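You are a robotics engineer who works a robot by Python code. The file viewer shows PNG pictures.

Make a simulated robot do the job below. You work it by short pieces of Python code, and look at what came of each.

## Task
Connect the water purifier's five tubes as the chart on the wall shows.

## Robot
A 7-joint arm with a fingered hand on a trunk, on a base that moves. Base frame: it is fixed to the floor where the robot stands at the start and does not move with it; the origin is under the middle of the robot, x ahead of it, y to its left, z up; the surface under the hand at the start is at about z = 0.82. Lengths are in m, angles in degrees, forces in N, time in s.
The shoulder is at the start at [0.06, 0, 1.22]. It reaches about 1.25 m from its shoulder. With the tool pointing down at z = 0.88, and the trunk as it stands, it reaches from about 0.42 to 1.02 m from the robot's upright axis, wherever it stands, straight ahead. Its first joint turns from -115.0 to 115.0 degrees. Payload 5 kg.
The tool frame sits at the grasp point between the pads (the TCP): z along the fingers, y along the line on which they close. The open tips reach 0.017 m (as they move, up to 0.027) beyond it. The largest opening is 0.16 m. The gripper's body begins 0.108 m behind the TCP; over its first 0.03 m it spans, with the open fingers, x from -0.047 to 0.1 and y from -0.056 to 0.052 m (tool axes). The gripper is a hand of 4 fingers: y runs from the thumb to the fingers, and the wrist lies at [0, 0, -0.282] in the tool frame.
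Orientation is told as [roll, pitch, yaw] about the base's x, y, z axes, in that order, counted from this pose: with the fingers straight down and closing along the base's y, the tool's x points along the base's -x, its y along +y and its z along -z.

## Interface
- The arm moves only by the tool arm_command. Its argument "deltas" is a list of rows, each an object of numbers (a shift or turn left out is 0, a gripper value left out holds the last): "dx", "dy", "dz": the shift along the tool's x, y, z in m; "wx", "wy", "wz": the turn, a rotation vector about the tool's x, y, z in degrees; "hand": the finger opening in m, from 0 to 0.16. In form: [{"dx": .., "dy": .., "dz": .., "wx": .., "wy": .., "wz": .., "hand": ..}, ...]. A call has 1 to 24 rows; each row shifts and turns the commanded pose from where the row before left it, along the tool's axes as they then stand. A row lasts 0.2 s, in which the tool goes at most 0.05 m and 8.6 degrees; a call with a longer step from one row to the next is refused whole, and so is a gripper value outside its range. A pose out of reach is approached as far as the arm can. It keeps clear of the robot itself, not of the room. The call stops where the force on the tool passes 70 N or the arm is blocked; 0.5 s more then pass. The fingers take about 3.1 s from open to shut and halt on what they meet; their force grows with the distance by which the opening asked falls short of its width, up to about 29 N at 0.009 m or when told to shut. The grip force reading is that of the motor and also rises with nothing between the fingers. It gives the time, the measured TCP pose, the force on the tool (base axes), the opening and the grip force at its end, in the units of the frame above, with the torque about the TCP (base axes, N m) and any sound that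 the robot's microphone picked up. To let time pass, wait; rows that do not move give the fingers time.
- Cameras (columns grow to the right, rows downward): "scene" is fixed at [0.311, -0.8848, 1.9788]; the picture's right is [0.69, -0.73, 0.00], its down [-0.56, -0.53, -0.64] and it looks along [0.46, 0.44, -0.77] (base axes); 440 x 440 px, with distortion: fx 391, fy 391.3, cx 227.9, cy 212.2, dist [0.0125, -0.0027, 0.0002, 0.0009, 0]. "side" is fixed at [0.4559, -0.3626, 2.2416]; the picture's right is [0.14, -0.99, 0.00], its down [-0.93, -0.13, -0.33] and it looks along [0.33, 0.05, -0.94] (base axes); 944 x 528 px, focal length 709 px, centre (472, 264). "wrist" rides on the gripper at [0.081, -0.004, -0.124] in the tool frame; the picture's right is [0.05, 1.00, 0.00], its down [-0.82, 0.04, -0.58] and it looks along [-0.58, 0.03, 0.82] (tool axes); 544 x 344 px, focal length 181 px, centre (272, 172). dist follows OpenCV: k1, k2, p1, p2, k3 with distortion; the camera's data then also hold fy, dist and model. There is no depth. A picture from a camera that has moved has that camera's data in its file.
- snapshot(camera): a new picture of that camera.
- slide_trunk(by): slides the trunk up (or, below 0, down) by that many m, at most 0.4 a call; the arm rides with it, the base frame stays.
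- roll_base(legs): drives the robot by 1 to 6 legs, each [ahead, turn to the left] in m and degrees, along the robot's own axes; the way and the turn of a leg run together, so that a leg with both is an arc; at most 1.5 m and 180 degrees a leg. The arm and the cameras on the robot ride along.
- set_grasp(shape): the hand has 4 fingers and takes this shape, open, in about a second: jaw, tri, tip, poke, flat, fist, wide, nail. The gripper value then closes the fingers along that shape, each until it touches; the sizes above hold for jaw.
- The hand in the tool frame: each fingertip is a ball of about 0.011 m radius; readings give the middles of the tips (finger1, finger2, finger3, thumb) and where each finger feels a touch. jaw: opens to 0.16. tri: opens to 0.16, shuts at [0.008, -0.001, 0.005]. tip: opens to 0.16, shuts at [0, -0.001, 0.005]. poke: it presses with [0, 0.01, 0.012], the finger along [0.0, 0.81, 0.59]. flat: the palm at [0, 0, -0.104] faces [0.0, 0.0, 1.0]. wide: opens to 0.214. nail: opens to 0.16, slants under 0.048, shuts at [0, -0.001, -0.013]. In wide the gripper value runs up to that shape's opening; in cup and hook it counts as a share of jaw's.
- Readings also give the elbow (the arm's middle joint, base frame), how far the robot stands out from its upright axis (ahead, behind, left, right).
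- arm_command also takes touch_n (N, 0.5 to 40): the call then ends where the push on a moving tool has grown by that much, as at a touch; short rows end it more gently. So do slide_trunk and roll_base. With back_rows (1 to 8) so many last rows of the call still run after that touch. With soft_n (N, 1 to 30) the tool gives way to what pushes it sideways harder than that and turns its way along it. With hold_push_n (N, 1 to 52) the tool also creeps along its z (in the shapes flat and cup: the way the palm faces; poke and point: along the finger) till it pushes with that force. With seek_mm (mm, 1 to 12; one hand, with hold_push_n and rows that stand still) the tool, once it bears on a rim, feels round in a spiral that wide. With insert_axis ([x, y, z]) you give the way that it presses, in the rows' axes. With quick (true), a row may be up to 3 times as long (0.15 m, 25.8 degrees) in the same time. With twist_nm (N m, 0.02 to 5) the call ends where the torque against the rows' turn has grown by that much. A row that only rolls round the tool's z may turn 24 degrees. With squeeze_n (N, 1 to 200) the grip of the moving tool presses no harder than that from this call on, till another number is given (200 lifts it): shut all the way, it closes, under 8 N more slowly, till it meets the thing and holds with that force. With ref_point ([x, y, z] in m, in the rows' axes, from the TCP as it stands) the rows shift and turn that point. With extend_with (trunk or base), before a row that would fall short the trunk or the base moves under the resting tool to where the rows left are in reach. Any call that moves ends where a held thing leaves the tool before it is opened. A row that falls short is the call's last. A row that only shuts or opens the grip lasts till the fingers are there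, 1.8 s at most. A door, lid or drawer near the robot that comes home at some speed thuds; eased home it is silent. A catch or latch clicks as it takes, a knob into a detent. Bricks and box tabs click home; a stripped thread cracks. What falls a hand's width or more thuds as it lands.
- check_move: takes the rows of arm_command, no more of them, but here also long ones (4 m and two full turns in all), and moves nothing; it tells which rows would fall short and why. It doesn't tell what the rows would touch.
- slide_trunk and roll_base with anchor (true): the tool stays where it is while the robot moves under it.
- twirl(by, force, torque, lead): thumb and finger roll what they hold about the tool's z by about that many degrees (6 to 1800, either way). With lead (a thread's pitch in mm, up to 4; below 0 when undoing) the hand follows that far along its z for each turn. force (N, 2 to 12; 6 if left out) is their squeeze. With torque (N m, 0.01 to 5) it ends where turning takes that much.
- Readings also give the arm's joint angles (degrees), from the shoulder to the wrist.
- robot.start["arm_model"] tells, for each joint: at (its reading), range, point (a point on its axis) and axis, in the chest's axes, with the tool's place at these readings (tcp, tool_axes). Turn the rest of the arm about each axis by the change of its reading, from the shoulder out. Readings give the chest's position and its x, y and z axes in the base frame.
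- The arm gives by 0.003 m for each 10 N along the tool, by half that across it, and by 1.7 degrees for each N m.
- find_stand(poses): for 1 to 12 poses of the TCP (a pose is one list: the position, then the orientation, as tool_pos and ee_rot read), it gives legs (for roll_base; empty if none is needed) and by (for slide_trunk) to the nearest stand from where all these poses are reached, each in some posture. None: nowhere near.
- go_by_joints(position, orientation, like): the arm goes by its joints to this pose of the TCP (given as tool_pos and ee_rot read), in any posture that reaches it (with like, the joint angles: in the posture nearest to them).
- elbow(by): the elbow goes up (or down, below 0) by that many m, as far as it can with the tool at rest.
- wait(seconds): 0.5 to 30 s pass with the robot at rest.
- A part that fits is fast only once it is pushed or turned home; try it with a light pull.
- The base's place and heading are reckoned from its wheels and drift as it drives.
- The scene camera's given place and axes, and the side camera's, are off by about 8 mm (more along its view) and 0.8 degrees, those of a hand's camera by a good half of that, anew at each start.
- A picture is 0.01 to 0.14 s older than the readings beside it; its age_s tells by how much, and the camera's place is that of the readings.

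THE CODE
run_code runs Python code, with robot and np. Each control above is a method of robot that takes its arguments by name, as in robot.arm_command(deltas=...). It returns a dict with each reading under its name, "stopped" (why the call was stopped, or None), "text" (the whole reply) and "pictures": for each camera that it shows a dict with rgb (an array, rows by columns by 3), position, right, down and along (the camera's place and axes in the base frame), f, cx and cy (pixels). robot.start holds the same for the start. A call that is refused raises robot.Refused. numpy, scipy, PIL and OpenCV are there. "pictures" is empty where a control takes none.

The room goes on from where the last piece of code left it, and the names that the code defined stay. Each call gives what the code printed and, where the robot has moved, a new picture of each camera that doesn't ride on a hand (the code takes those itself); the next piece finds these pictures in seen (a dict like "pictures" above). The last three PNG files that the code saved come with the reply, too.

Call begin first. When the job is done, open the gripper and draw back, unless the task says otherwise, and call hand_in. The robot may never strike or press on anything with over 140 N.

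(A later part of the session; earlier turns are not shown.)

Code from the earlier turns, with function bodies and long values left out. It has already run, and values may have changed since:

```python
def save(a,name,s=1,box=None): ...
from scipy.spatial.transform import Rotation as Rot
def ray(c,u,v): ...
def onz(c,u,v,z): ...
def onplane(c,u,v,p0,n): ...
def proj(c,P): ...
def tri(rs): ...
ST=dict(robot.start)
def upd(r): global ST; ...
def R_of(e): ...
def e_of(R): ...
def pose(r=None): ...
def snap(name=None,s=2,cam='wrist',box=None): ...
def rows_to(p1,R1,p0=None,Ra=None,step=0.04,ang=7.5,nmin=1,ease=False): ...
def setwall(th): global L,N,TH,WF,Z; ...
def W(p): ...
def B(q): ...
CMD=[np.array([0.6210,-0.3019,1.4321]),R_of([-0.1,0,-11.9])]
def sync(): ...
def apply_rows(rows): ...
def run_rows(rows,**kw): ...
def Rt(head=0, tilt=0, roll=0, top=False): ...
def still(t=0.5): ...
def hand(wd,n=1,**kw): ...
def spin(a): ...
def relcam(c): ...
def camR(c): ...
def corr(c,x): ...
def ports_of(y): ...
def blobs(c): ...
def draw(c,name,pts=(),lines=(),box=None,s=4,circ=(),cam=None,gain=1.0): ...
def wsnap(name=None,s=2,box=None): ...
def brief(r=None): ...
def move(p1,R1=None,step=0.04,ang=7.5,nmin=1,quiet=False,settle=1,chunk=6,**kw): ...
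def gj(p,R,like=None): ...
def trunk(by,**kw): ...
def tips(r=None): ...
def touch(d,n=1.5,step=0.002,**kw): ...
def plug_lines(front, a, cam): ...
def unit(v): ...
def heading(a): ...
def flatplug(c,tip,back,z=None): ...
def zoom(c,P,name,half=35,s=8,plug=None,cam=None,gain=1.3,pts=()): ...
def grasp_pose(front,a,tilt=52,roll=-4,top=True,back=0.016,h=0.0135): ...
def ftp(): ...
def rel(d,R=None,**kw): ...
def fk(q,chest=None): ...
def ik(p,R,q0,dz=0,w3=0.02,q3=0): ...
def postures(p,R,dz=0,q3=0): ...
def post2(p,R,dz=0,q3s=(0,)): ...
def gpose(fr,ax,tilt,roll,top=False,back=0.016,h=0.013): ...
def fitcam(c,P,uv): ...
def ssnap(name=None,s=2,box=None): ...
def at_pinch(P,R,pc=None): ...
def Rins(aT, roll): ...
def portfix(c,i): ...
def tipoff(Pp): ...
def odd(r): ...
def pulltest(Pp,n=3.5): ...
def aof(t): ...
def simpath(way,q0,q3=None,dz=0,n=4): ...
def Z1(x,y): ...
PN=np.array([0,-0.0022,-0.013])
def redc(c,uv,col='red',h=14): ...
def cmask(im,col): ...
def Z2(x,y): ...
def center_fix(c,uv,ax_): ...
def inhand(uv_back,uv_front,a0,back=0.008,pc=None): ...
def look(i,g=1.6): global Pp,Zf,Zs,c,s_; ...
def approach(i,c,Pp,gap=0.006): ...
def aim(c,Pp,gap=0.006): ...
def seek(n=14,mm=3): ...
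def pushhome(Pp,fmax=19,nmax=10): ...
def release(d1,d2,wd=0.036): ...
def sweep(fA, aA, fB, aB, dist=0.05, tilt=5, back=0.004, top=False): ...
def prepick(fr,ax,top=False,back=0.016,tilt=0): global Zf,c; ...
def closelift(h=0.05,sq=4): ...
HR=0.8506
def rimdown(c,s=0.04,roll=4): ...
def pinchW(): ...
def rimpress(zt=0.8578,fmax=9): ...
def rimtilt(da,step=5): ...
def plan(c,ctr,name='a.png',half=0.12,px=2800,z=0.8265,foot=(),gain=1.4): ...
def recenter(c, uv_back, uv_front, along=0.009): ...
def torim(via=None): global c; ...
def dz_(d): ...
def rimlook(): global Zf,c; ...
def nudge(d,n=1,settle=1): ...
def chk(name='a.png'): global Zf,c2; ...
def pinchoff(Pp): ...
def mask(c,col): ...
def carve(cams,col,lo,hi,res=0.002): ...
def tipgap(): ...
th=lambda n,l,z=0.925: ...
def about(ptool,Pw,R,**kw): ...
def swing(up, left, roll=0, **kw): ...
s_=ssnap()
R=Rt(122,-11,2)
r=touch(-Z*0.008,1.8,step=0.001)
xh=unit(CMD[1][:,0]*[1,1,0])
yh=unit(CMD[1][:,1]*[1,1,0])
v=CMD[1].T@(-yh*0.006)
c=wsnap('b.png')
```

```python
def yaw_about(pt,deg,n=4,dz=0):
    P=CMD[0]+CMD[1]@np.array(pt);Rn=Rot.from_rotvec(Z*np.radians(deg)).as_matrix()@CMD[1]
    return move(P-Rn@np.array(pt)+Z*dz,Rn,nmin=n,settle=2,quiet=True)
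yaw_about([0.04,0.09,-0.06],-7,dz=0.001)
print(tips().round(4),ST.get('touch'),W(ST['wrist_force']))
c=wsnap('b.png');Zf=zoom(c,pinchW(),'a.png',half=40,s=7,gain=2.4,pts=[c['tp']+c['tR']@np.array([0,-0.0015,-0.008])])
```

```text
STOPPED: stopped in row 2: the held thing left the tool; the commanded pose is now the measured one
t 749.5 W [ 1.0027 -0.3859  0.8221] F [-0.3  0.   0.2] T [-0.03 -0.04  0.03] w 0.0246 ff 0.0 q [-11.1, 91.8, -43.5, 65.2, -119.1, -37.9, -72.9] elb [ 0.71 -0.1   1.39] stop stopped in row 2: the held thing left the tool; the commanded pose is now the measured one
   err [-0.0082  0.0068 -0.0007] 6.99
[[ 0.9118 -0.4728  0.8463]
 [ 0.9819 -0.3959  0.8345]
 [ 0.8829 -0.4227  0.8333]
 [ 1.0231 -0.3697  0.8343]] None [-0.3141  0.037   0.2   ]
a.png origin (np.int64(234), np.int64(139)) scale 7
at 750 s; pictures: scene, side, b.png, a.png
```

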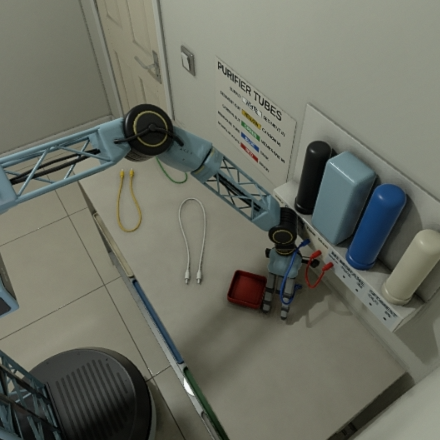

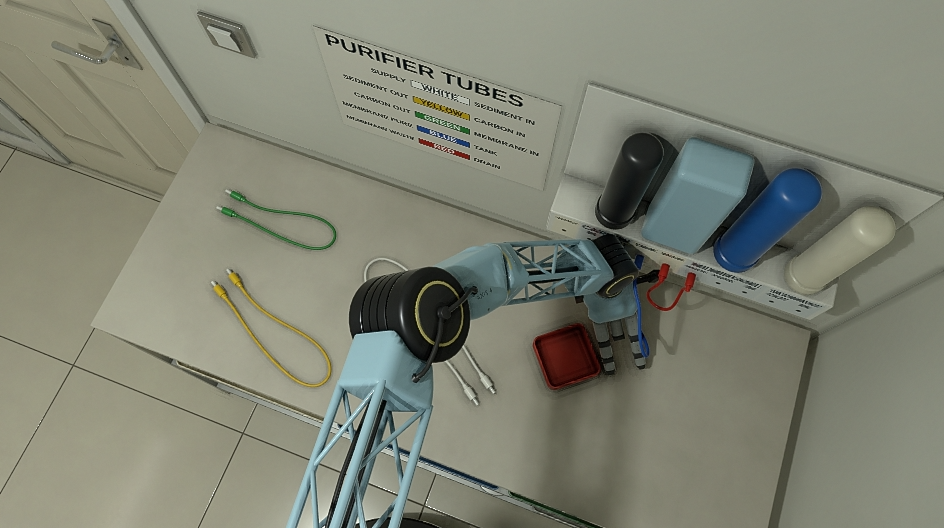

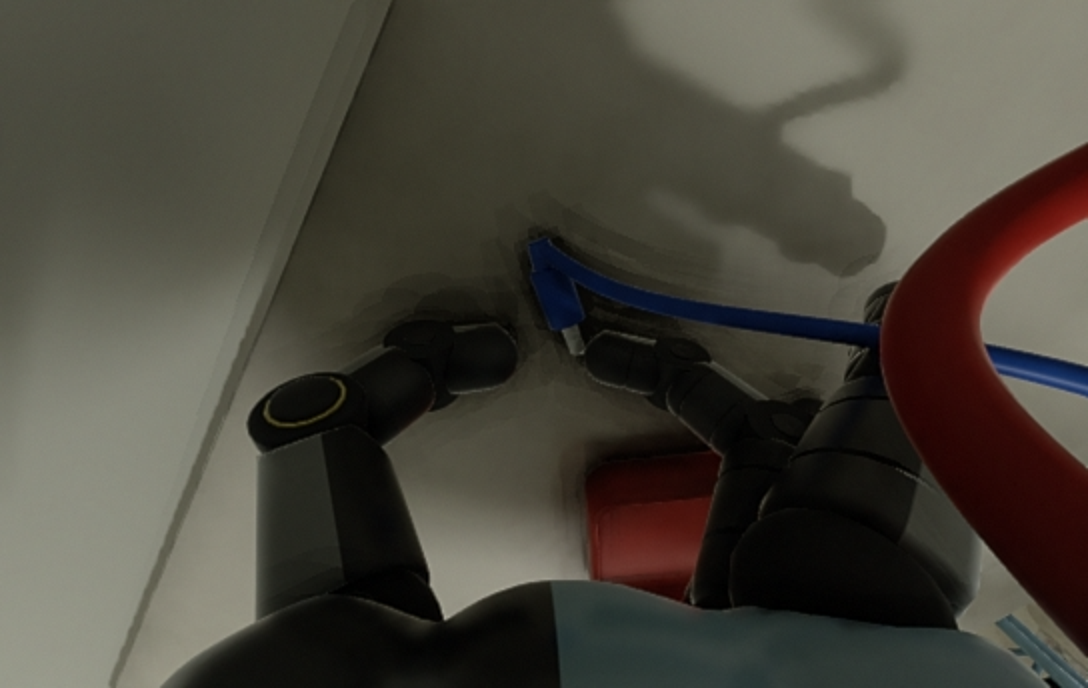

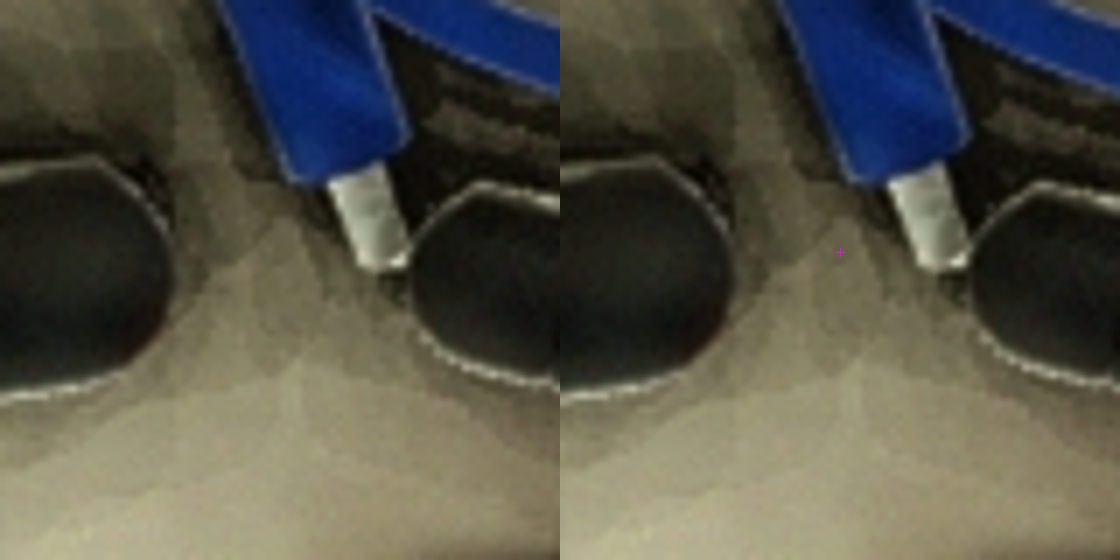

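```python
sync();hand(0.04,1)
c=wsnap();fr,ax=flatplug(c,(578/2,355/2),(545/2,267/2))
g=fr-ax*0.016
R=Rt(heading(ax)-8,-12,2.5)
tg=np.r_[g[:2],0.8352]-R@np.array([0,-0.0015,-0.008])*[1,1,0]-(R@PN)*[0,0,1]
print(W(tg-CMD[0]))
r=move(tg,R,step=0.004,ang=2,settle=2,touch_n=4);print(tips().round(4),ST.get('touch'))
c=wsnap('b.png');Zf=zoom(c,pinchW(),'a.png',half=40,s=7,gain=2.4,pts=[c['tp']+c['tR']@np.array([0,-0.0015,-0.008])])
```

```text
len 0.0400 front [ 1.0046 -0.397   0.8285] head 144.8
[ 0.015  -0.0227  0.0005]
t 753.2 W [ 1.017  -0.4045  0.8216] F [1.2 0.2 0.1] T [-0.01 -0.01 -0.05] w 0.0378 ff 0.0 q [-7.3, 90.8, -40.0, 64.0, -120.1, -34.2, -90.5] elb [ 0.72 -0.13  1.4 ] stop None
   err [-0.0006  0.0042 -0.001 ] 0.24
[[ 0.9511 -0.512   0.8481]
 [ 0.9941 -0.4248  0.8351]
 [ 0.9111 -0.4701  0.8311]
 [ 1.0384 -0.378   0.8341]] None
a.png origin (np.int64(232), np.int64(139)) scale 7
at 754 s; pictures: scene, side, b.png, a.png
```

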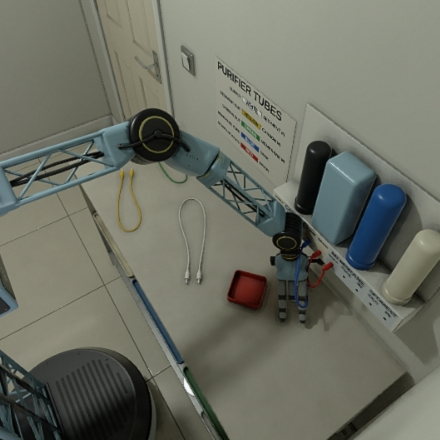

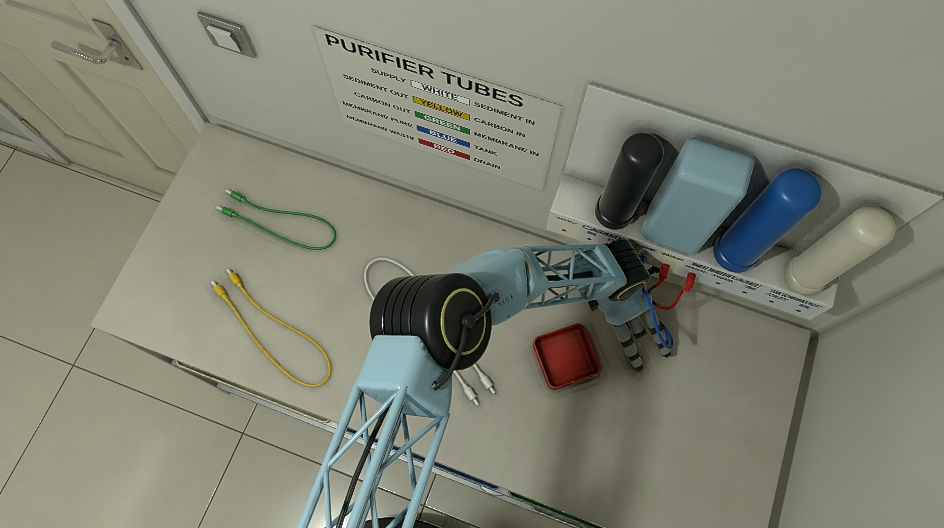

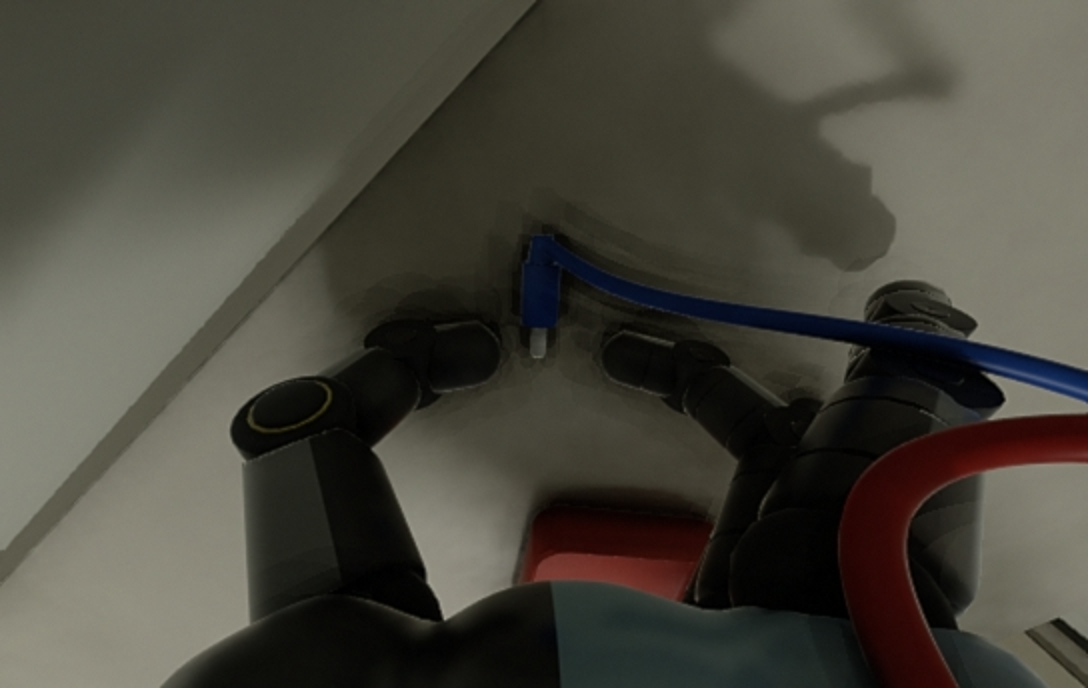

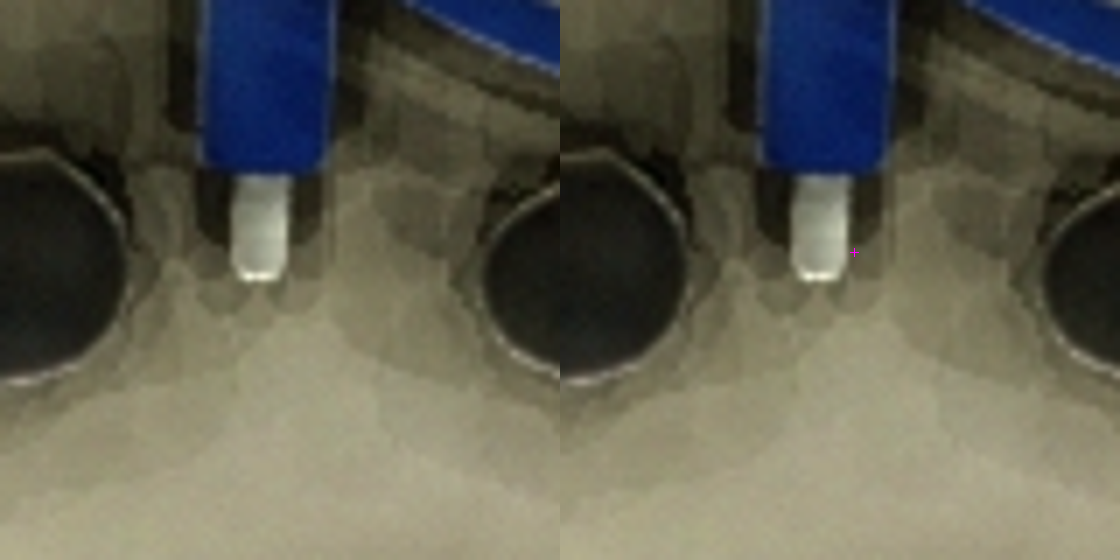

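```python
sync();P=pinchW()
R=Rt(128,-18,4)
r=move(at_pinch(P+B([-0.003,0.004,0.0012]),R),R,step=0.004,ang=1.5,settle=4,touch_n=4);print(tips().round(4),ST.get('touch'))
c=wsnap('b.png');Zf=zoom(c,pinchW(),'a.png',half=40,s=7,gain=2.4,pts=[c['tp']+c['tR']@np.array([0,-0.0015,-0.008])])
```

```text
t 756.1 W [ 1.0141 -0.4055  0.8229] F [-0.9  0.1 -0.3] T [ 0.02 -0.01  0.02] w 0.0378 ff 0.0 q [-12.6, 92.2, -44.2, 67.3, -118.4, -29.8, -79.5] elb [ 0.71 -0.09  1.39] stop None
   err [ 0.     -0.0038 -0.0003] 0.46
[[ 0.9315 -0.4993  0.8545]
 [ 0.9877 -0.4209  0.8365]
 [ 0.8992 -0.454   0.831 ]
 [ 1.0385 -0.3812  0.8344]] None
a.png origin (np.int64(233), np.int64(140)) scale 7
at 757 s; pictures: scene, side, b.png, a.png
```

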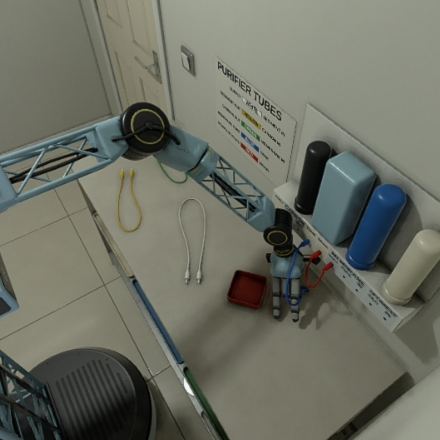

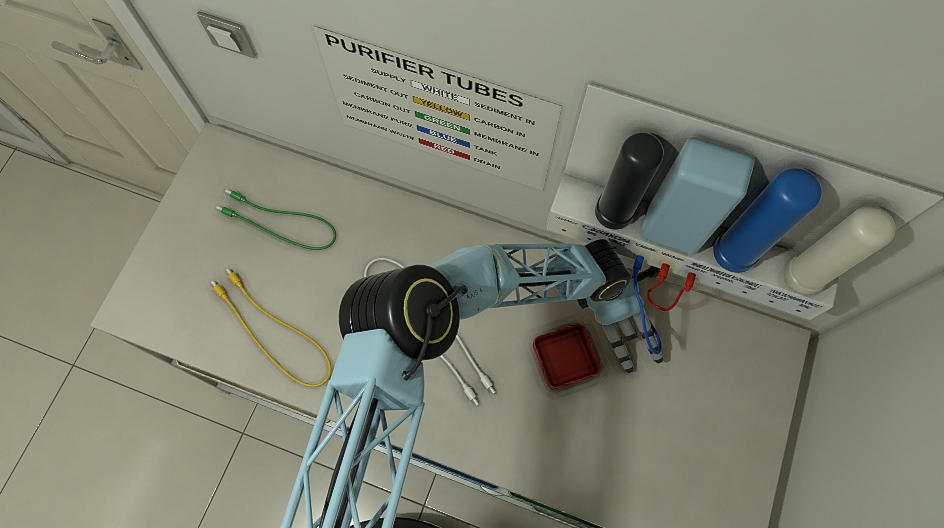

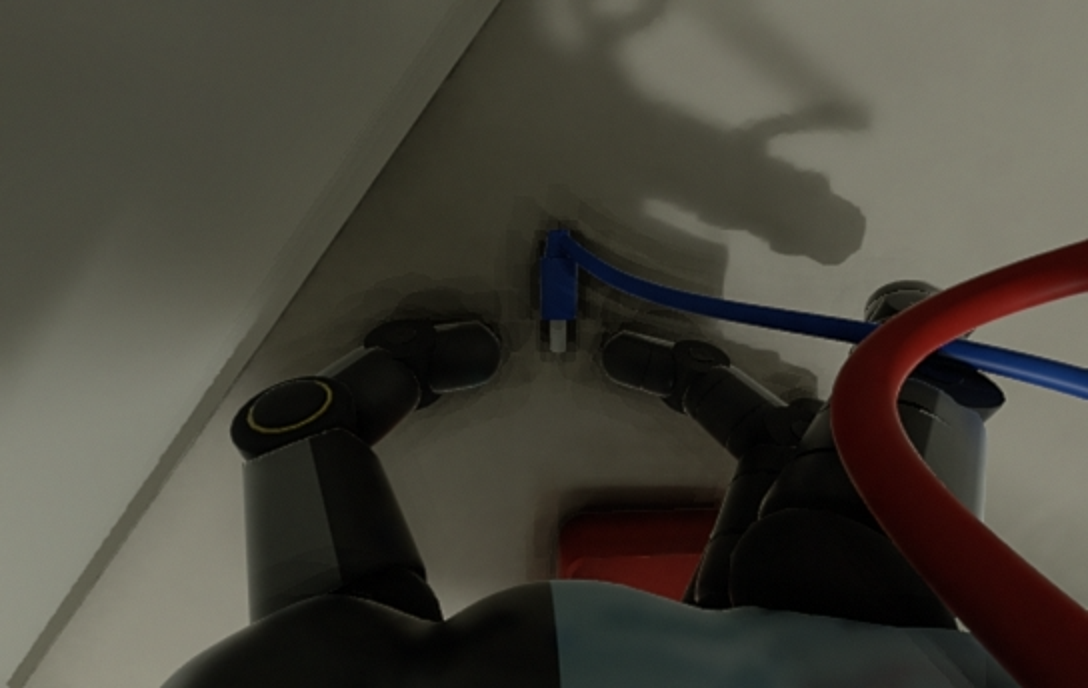

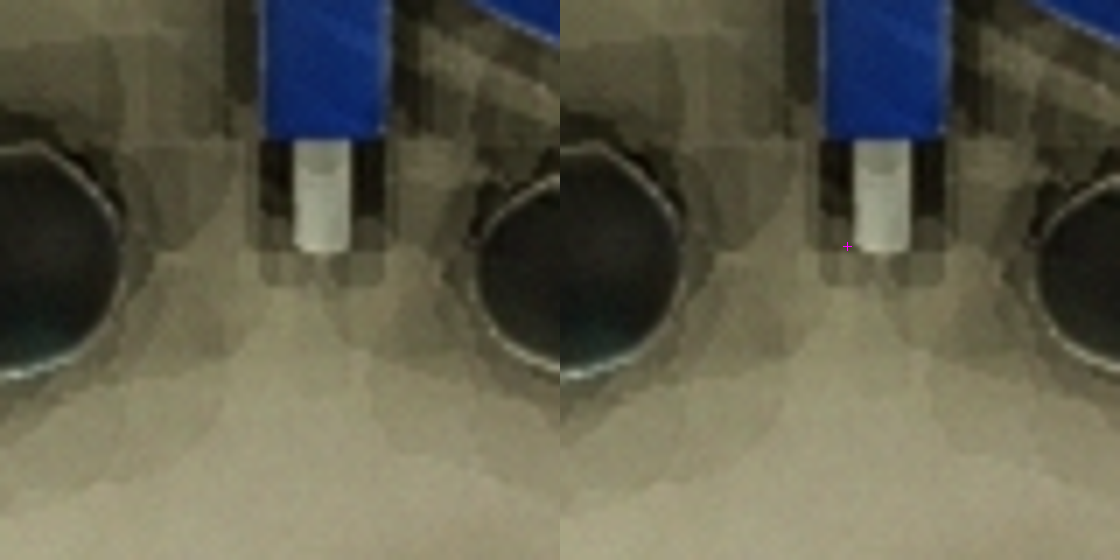

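```python
def relplug(c,tip,back):
    fr,ax=flatplug(c,tip,back);g=fr-ax*0.016
    d=g-(c['tp']+c['tR']@np.array([0,-0.0015,-0.008]));xh=unit(c['tR'][:,0]*[1,1,0]);yh=unit(c['tR'][:,1]*[1,1,0])
    print('rel x %.4f y %.4f'%(d@xh,d@yh));return fr,ax
xh=unit(CMD[1][:,0]*[1,1,0]);yh=unit(CMD[1][:,1]*[1,1,0])
r=move(CMD[0]+yh*0.03+Z*0.001,step=0.004,settle=4,touch_n=4);print(tips().round(4),ST.get('touch'))
c=wsnap('b.png')
```

```text
t 761.6 W [ 0.9917 -0.4241  0.825 ] F [0.4 0.4 0.1] T [-0.01 -0.02 -0.03] w 0.0378 ff 0.2 q [-11.2, 90.1, -41.7, 71.5, -116.8, -26.8, -84.9] elb [ 0.71 -0.1   1.41] stop None
   err [ 0.0013 -0.0039  0.0008] 0.38
[[ 0.9093 -0.5179  0.8568]
 [ 0.9653 -0.4395  0.8387]
 [ 0.8769 -0.4727  0.8333]
 [ 1.0161 -0.3997  0.8364]] None
at 762 s; pictures: scene, side, b.png
```

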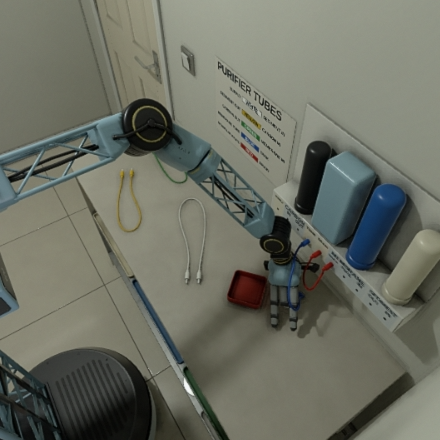

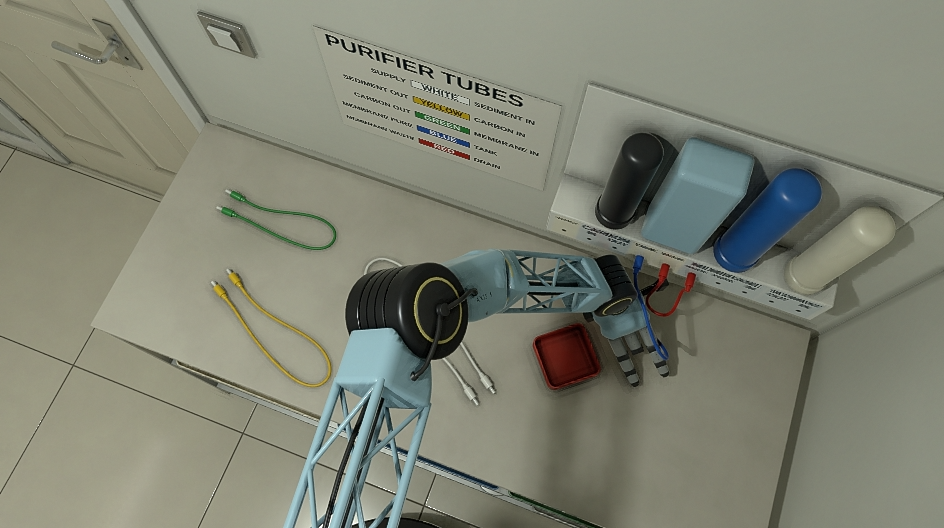

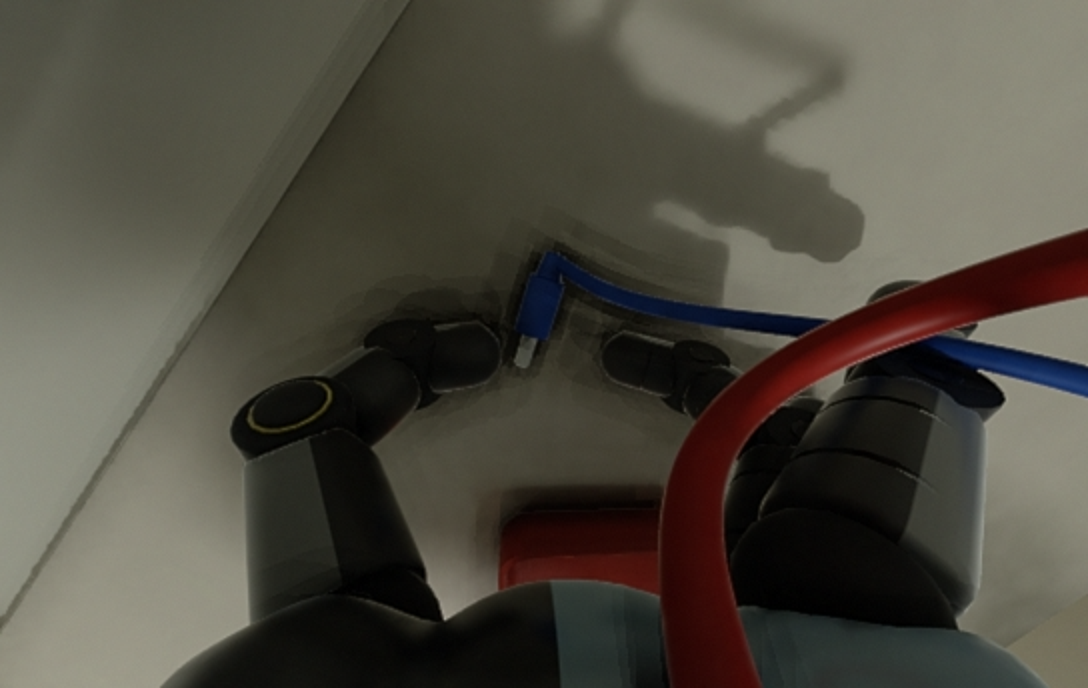

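```python
relplug(c,(522/2,366/2),(545/2,281/2))
sync()
yaw_about([0.04,0.095,-0.06],-11,n=6)
print(tips().round(4),ST.get('touch'),W(ST['wrist_force']))
c=wsnap('b.png');Zf=zoom(c,pinchW(),'a.png',half=40,s=7,gain=2.4,pts=[c['tp']+c['tR']@np.array([0,-0.0015,-0.008])])
```

```text
len 0.0376 front [ 1.0001 -0.4207  0.8285] head 115.5
rel x 0.0208 y -0.0041
[[ 0.902  -0.5134  0.857 ]
 [ 0.9721 -0.4473  0.8384]
 [ 0.8788 -0.4627  0.8335]
 [ 1.0296 -0.4182  0.8358]] None [0.5636 0.7297 0.8   ]
a.png origin (np.int64(235), np.int64(139)) scale 7
at 764 s; pictures: scene, side, b.png, a.png
```

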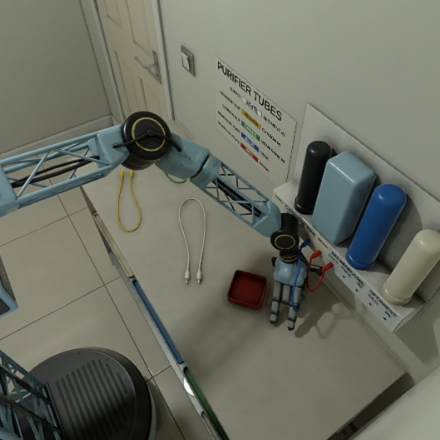

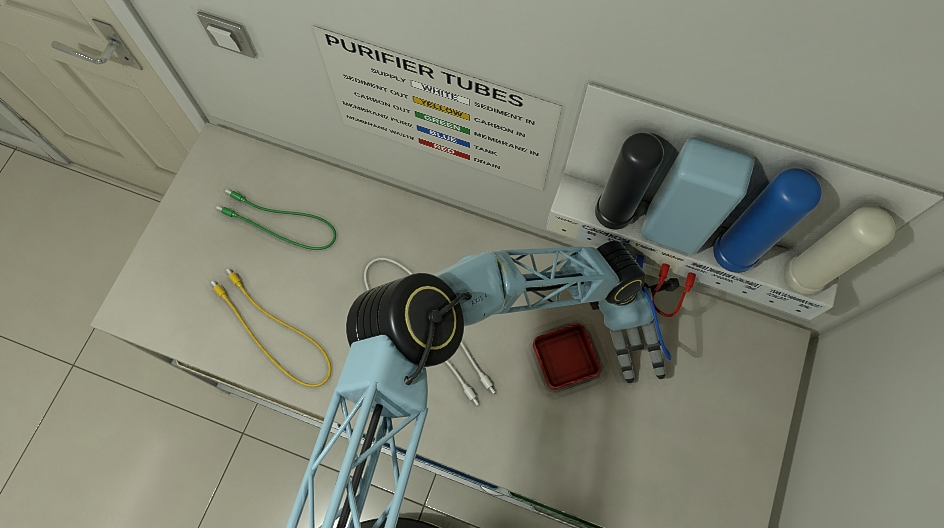

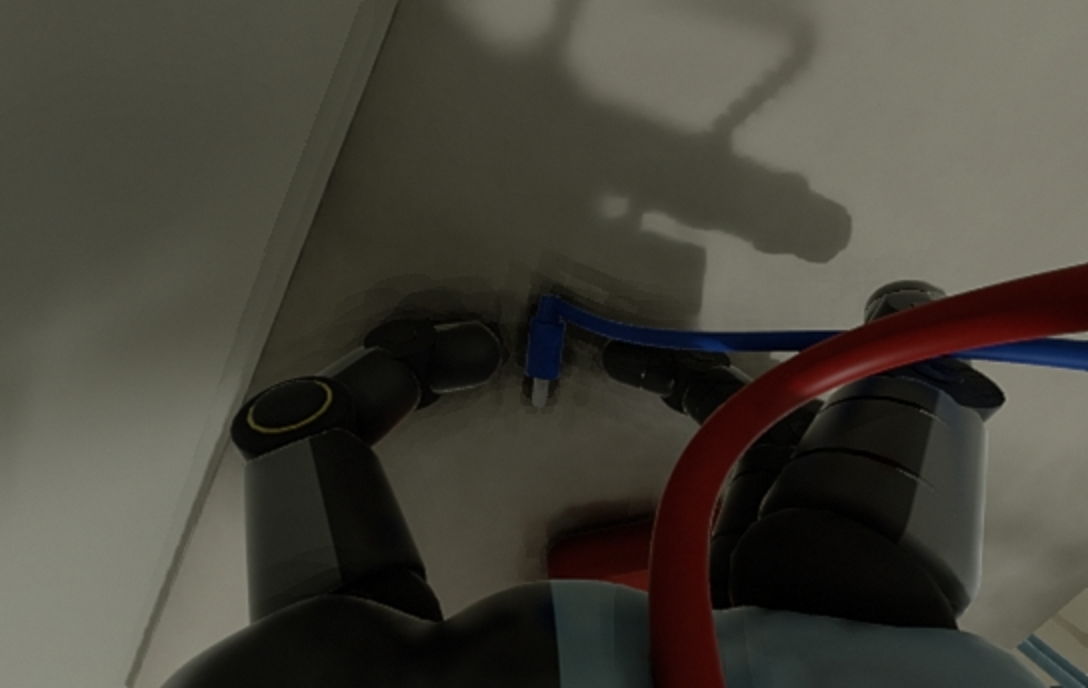

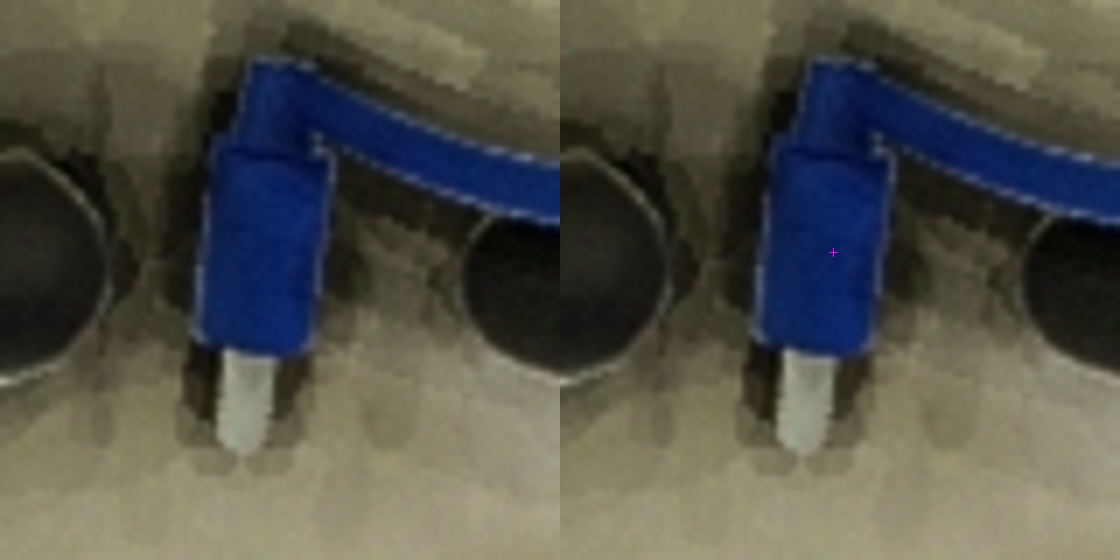

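```python
yaw_about([0.04,0.095,-0.06],-2.5,n=2)
P=CMD[0]+CMD[1]@PN;R=Rt(heading(-CMD[1][:,0]),-16,3);move(at_pinch(P,R),R,quiet=True,nmin=2,settle=0)
hand(0.028,0)
r=touch(-Z*0.006,2.5,step=0.001);print(r['stopped'] is not None,tips().round(4),r.get('touch'))
c=wsnap();Zf=zoom(c,pinchW(),'c.png',half=40,s=7,gain=2.4,pts=[c['tp']+c['tR']@np.array([0,-0.0015,-0.008])])
r=run_rows([{'hand':0.0}],squeeze_n=4);ftp()
r=nudge(Z*0.012,2,1);ftp();odd(r)
c=wsnap('b.png');Zf=zoom(c,pinchW(),'a.png',half=30,s=9,gain=2.4,pts=[pinchW()])
```

```text
t 764.5 W [ 1.0008 -0.4409  0.8245] F [0.3 0.5 0.7] T [-0.02  0.03 -0.02] w 0.0378 ff 0.1 q [-12.2, 96.0, -50.6, 63.4, -119.2, -36.7, -62.5] elb [ 0.71 -0.1   1.36] stop None
   err [-0.0058 -0.001  -0.0005] 0.51
t 765.3 W [ 1.0043 -0.433   0.8245] F [ 0.2  0.  -0.1] T [-0.02  0.01  0.02] w 0.0378 ff 0.0 q [-10.7, 94.8, -48.6, 63.3, -118.4, -37.1, -66.1] elb [ 0.71 -0.11  1.37] stop None
   err [-0.0023  0.0064 -0.0003] 0.13
False [[ 0.9029 -0.5097  0.8483]
 [ 0.98   -0.4425  0.8311]
 [ 0.8771 -0.458   0.8322]
 [ 1.027  -0.4185  0.8315]] [None, None, None, [-0.008, -0.026, -0.0027]]
c.png origin (np.int64(233), np.int64(138)) scale 7
   w 0.0096 ff 3.5 [[0.0302, 0.1168, -0.0093], [0.0009, 0.0128, -0.0119], [-0.0297, 0.1201, -0.0102], [-0.0007, -0.0191, -0.0136]] [None, [-0.0018, 0.0044, -0.0093], [-0.033, 0.1196, -0.0025], [-0.0022, -0.0116, -0.0049]]
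   w 0.0088 ff 2.8 [[0.0293, 0.1076, -0.0033], [0.0009, 0.0128, -0.0119], [-0.0297, 0.1102, -0.0033], [-0.0007, -0.0191, -0.0136]] [None, [-0.0025, 0.0054, -0.01], [-0.0331, 0.1089, 0.0061], [0.001, -0.01, -0.009]]
   >> ['the wrist leant on something, up to 51 N']
a.png origin (np.int64(243), np.int64(149)) scale 9
at 771 s; pictures: scene, side, c.png, b.png, a.png
```

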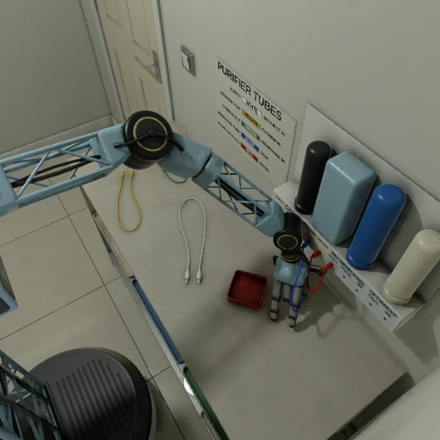

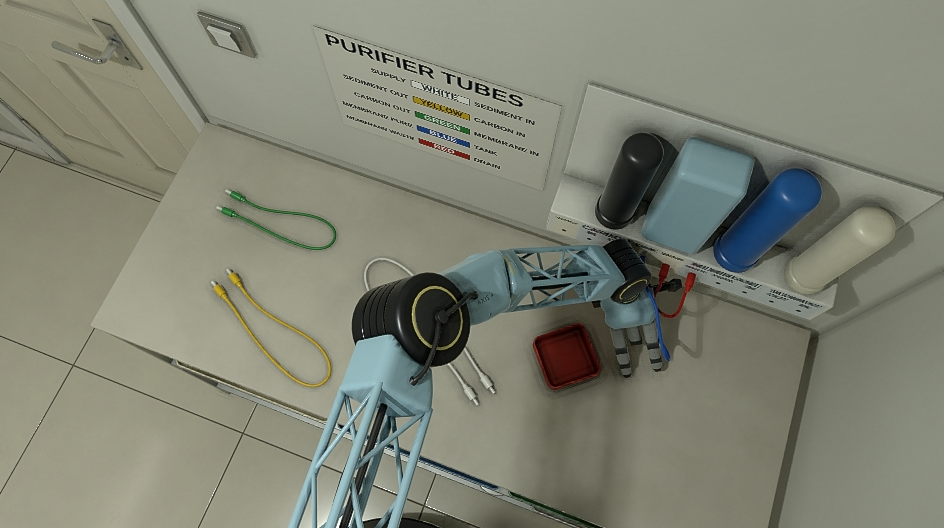

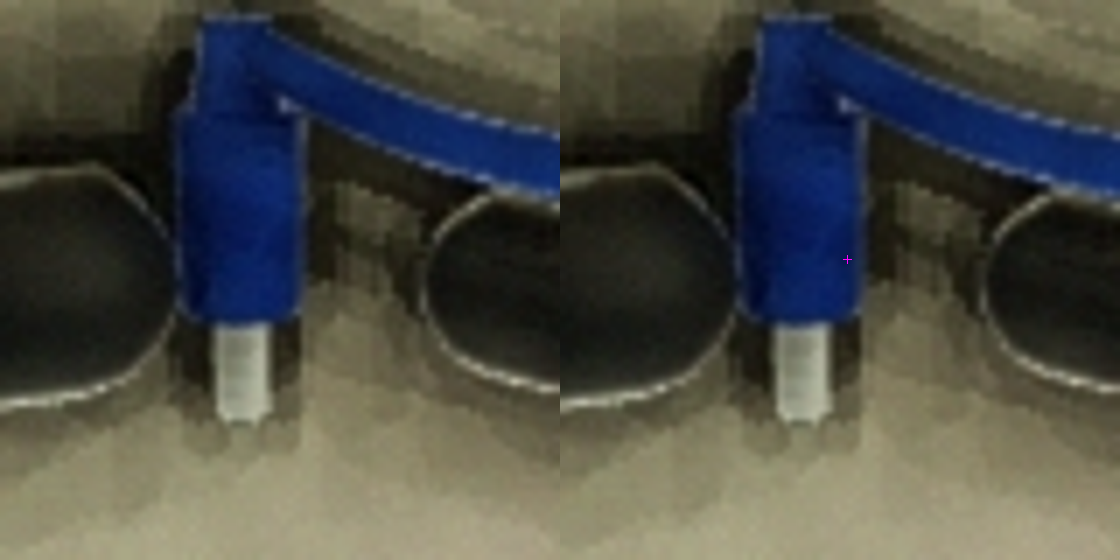

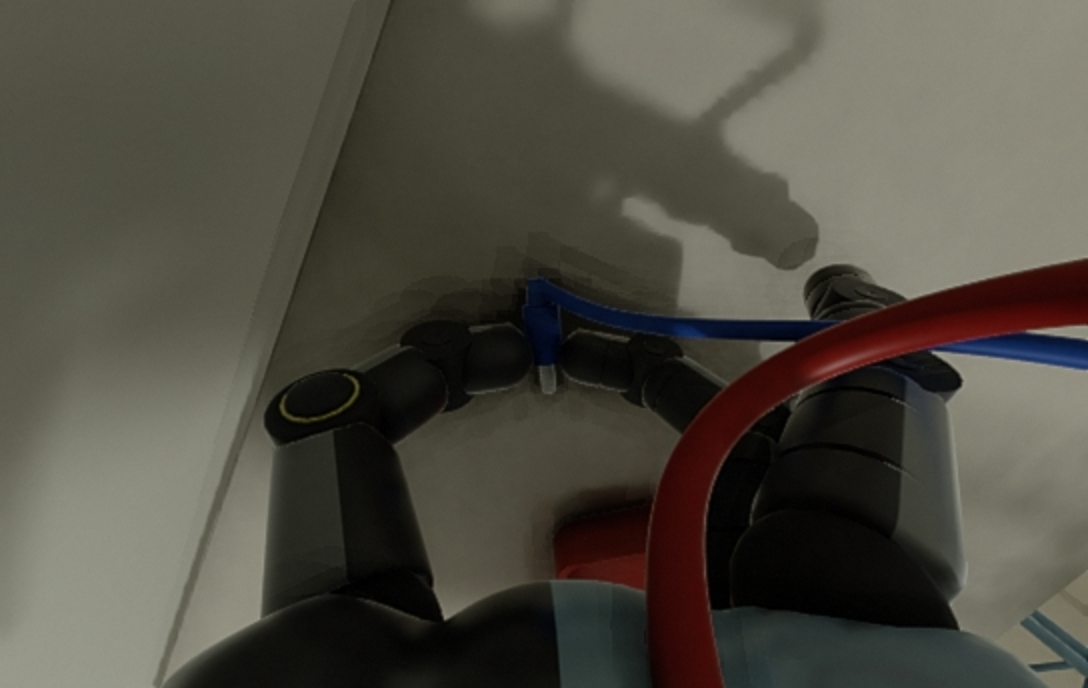

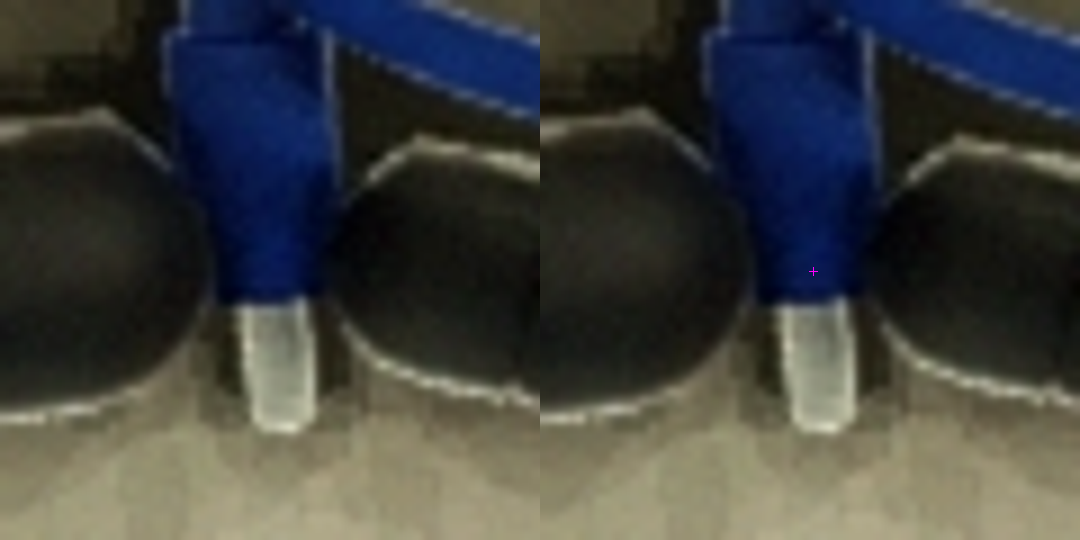

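```python
_upd=upd
def upd(r):
    global ST
    if 'tool_pos' in r:
        ST=r
        for l in r['text'].split('\n'):
            if any(k in l for k in('leant','heard','struck','bump','hit ')): print('   !!',l)
    return r
r=nudge(B([-0.03,0,0.002]),3,2);brief();ftp();odd(r)
q,_,P=fk(ST['joint angles']);print('wrist',W(P[5]).round(3))
c=wsnap('b.png');s_=ssnap('c.png',s=6,box=(540,220,720,390))
```

```text
!! the wrist leant on something, up to 39 N
t 772.9 W [ 0.9765 -0.4395  0.8318] F [0.4 1.1 1. ] T [-0.07  0.04 -0.02] w 0.0088 ff 3.2 q [-11.7, 91.6, -46.3, 70.7, -116.2, -33.5, -71.8] elb [ 0.71 -0.1   1.4 ] stop None
   w 0.0088 ff 3.2 [[0.0295, 0.11, -0.0042], [0.0009, 0.0128, -0.0119], [-0.0297, 0.1102, -0.0033], [-0.0007, -0.0191, -0.0136]] [None, [-0.0019, 0.0051, -0.0092], None, [0.0001, -0.0103, -0.0097]]
   >> ['the wrist leant on something, up to 39 N']
wrist [ 0.955 -0.362  1.104]
at 773 s; pictures: scene, side, b.png, c.png
```

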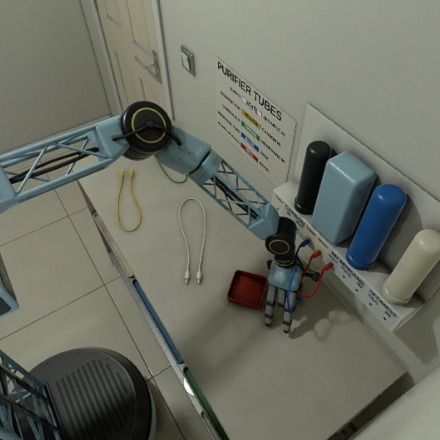

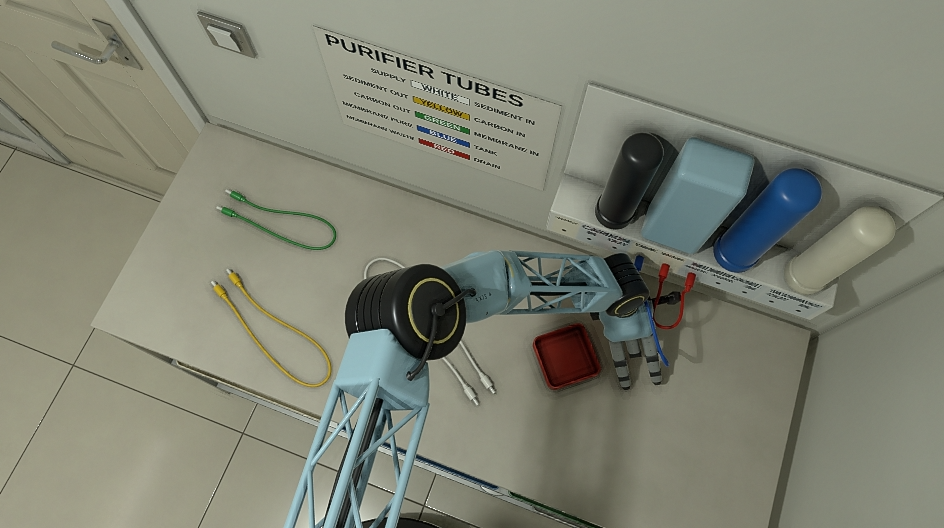

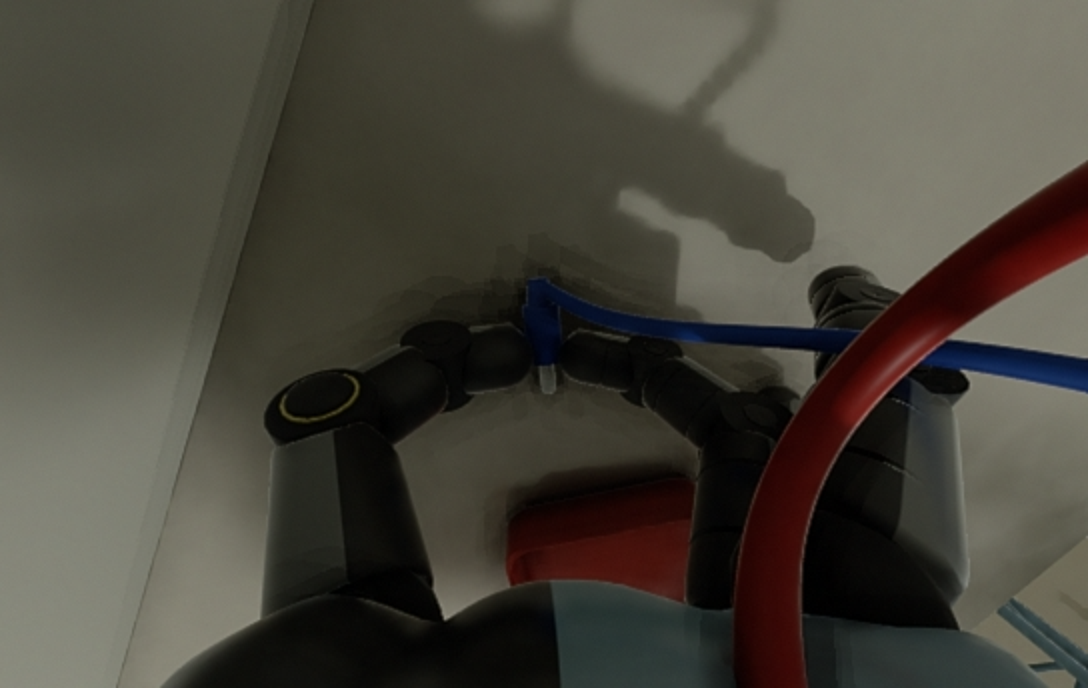

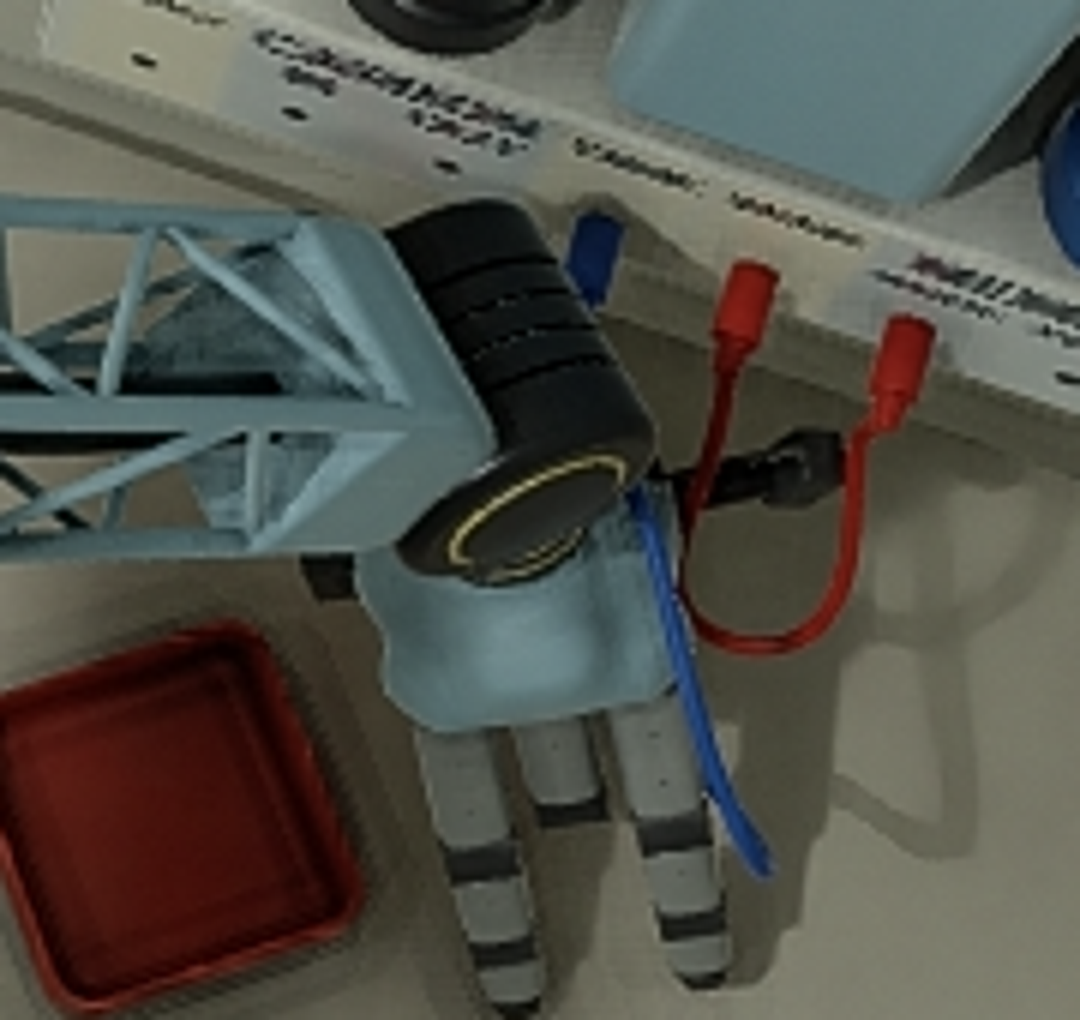

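```python
def wrist_of(p,R): return W(p-R[:,2]*0.282)
def guard(p,R):
    w=wrist_of(p,R)
    if w[1]<-0.13 and w[0]>0.962 and w[2]>0.95: raise RuntimeError('wrist near purifier %s'%w.round(3))
    if w[0]>1.04 or w[1]<-0.70 or w[2]<0.90: raise RuntimeError('wrist near wall/counter %s'%w.round(3))
_move=move
def move(p1,R1=None,**kw):
    guard(np.array(p1,float),CMD[1] if R1 is None else R1);return _move(p1,R1,**kw)
sync();P=pinchW()
R=Rt(heading(-CMD[1][:,0]),-11,2.5)
tg=P+B([-0.018,0.0,0]);tg[2]=0.8415
move(at_pinch(tg,R),R,step=0.008,ang=3,settle=1);print(wrist_of(*CMD));ftp()
r=touch(-Z*0.012,2.5,step=0.0015);print(r['stopped'] is not None,tips().round(4),r.get('touch'))
hand(0.026,2)
c=wsnap('b.png');Zf=zoom(c,pinchW(),'a.png',half=40,s=7,gain=2.4,pts=[c['tp']+c['tR']@np.array([0,-0.0015,-0.008])])
```

```text
t 774.1 W [ 0.9573 -0.4381  0.8308] F [-0.4  0.2 -0.8] T [-0.08 -0.1   0.01] w 0.0088 ff 2.8 q [-8.8, 89.7, -43.5, 71.6, -115.7, -36.4, -76.8] elb [ 0.72 -0.12  1.41] stop None
   err [-0.0008  0.0002  0.002 ] 0.28
[ 0.945  -0.3848  1.1054]
   w 0.0088 ff 2.8 [[0.0295, 0.11, -0.0042], [0.0009, 0.0128, -0.0119], [-0.0297, 0.1102, -0.0033], [-0.0007, -0.0191, -0.0136]] [None, [-0.0021, 0.0053, -0.0098], None, [0.0016, -0.0101, -0.0098]]
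True [[ 0.874  -0.5127  0.8386]
 [ 0.9463 -0.4432  0.837 ]
 [ 0.8452 -0.4607  0.8286]
 [ 0.9741 -0.4273  0.8368]] [None, [-0.0017, 0.0055, -0.0098], [-0.0313, 0.1099, 0.0045], [0.0011, -0.0101, -0.009]]
a.png origin (np.int64(233), np.int64(138)) scale 7
at 777 s; pictures: scene, side, b.png, a.png
```

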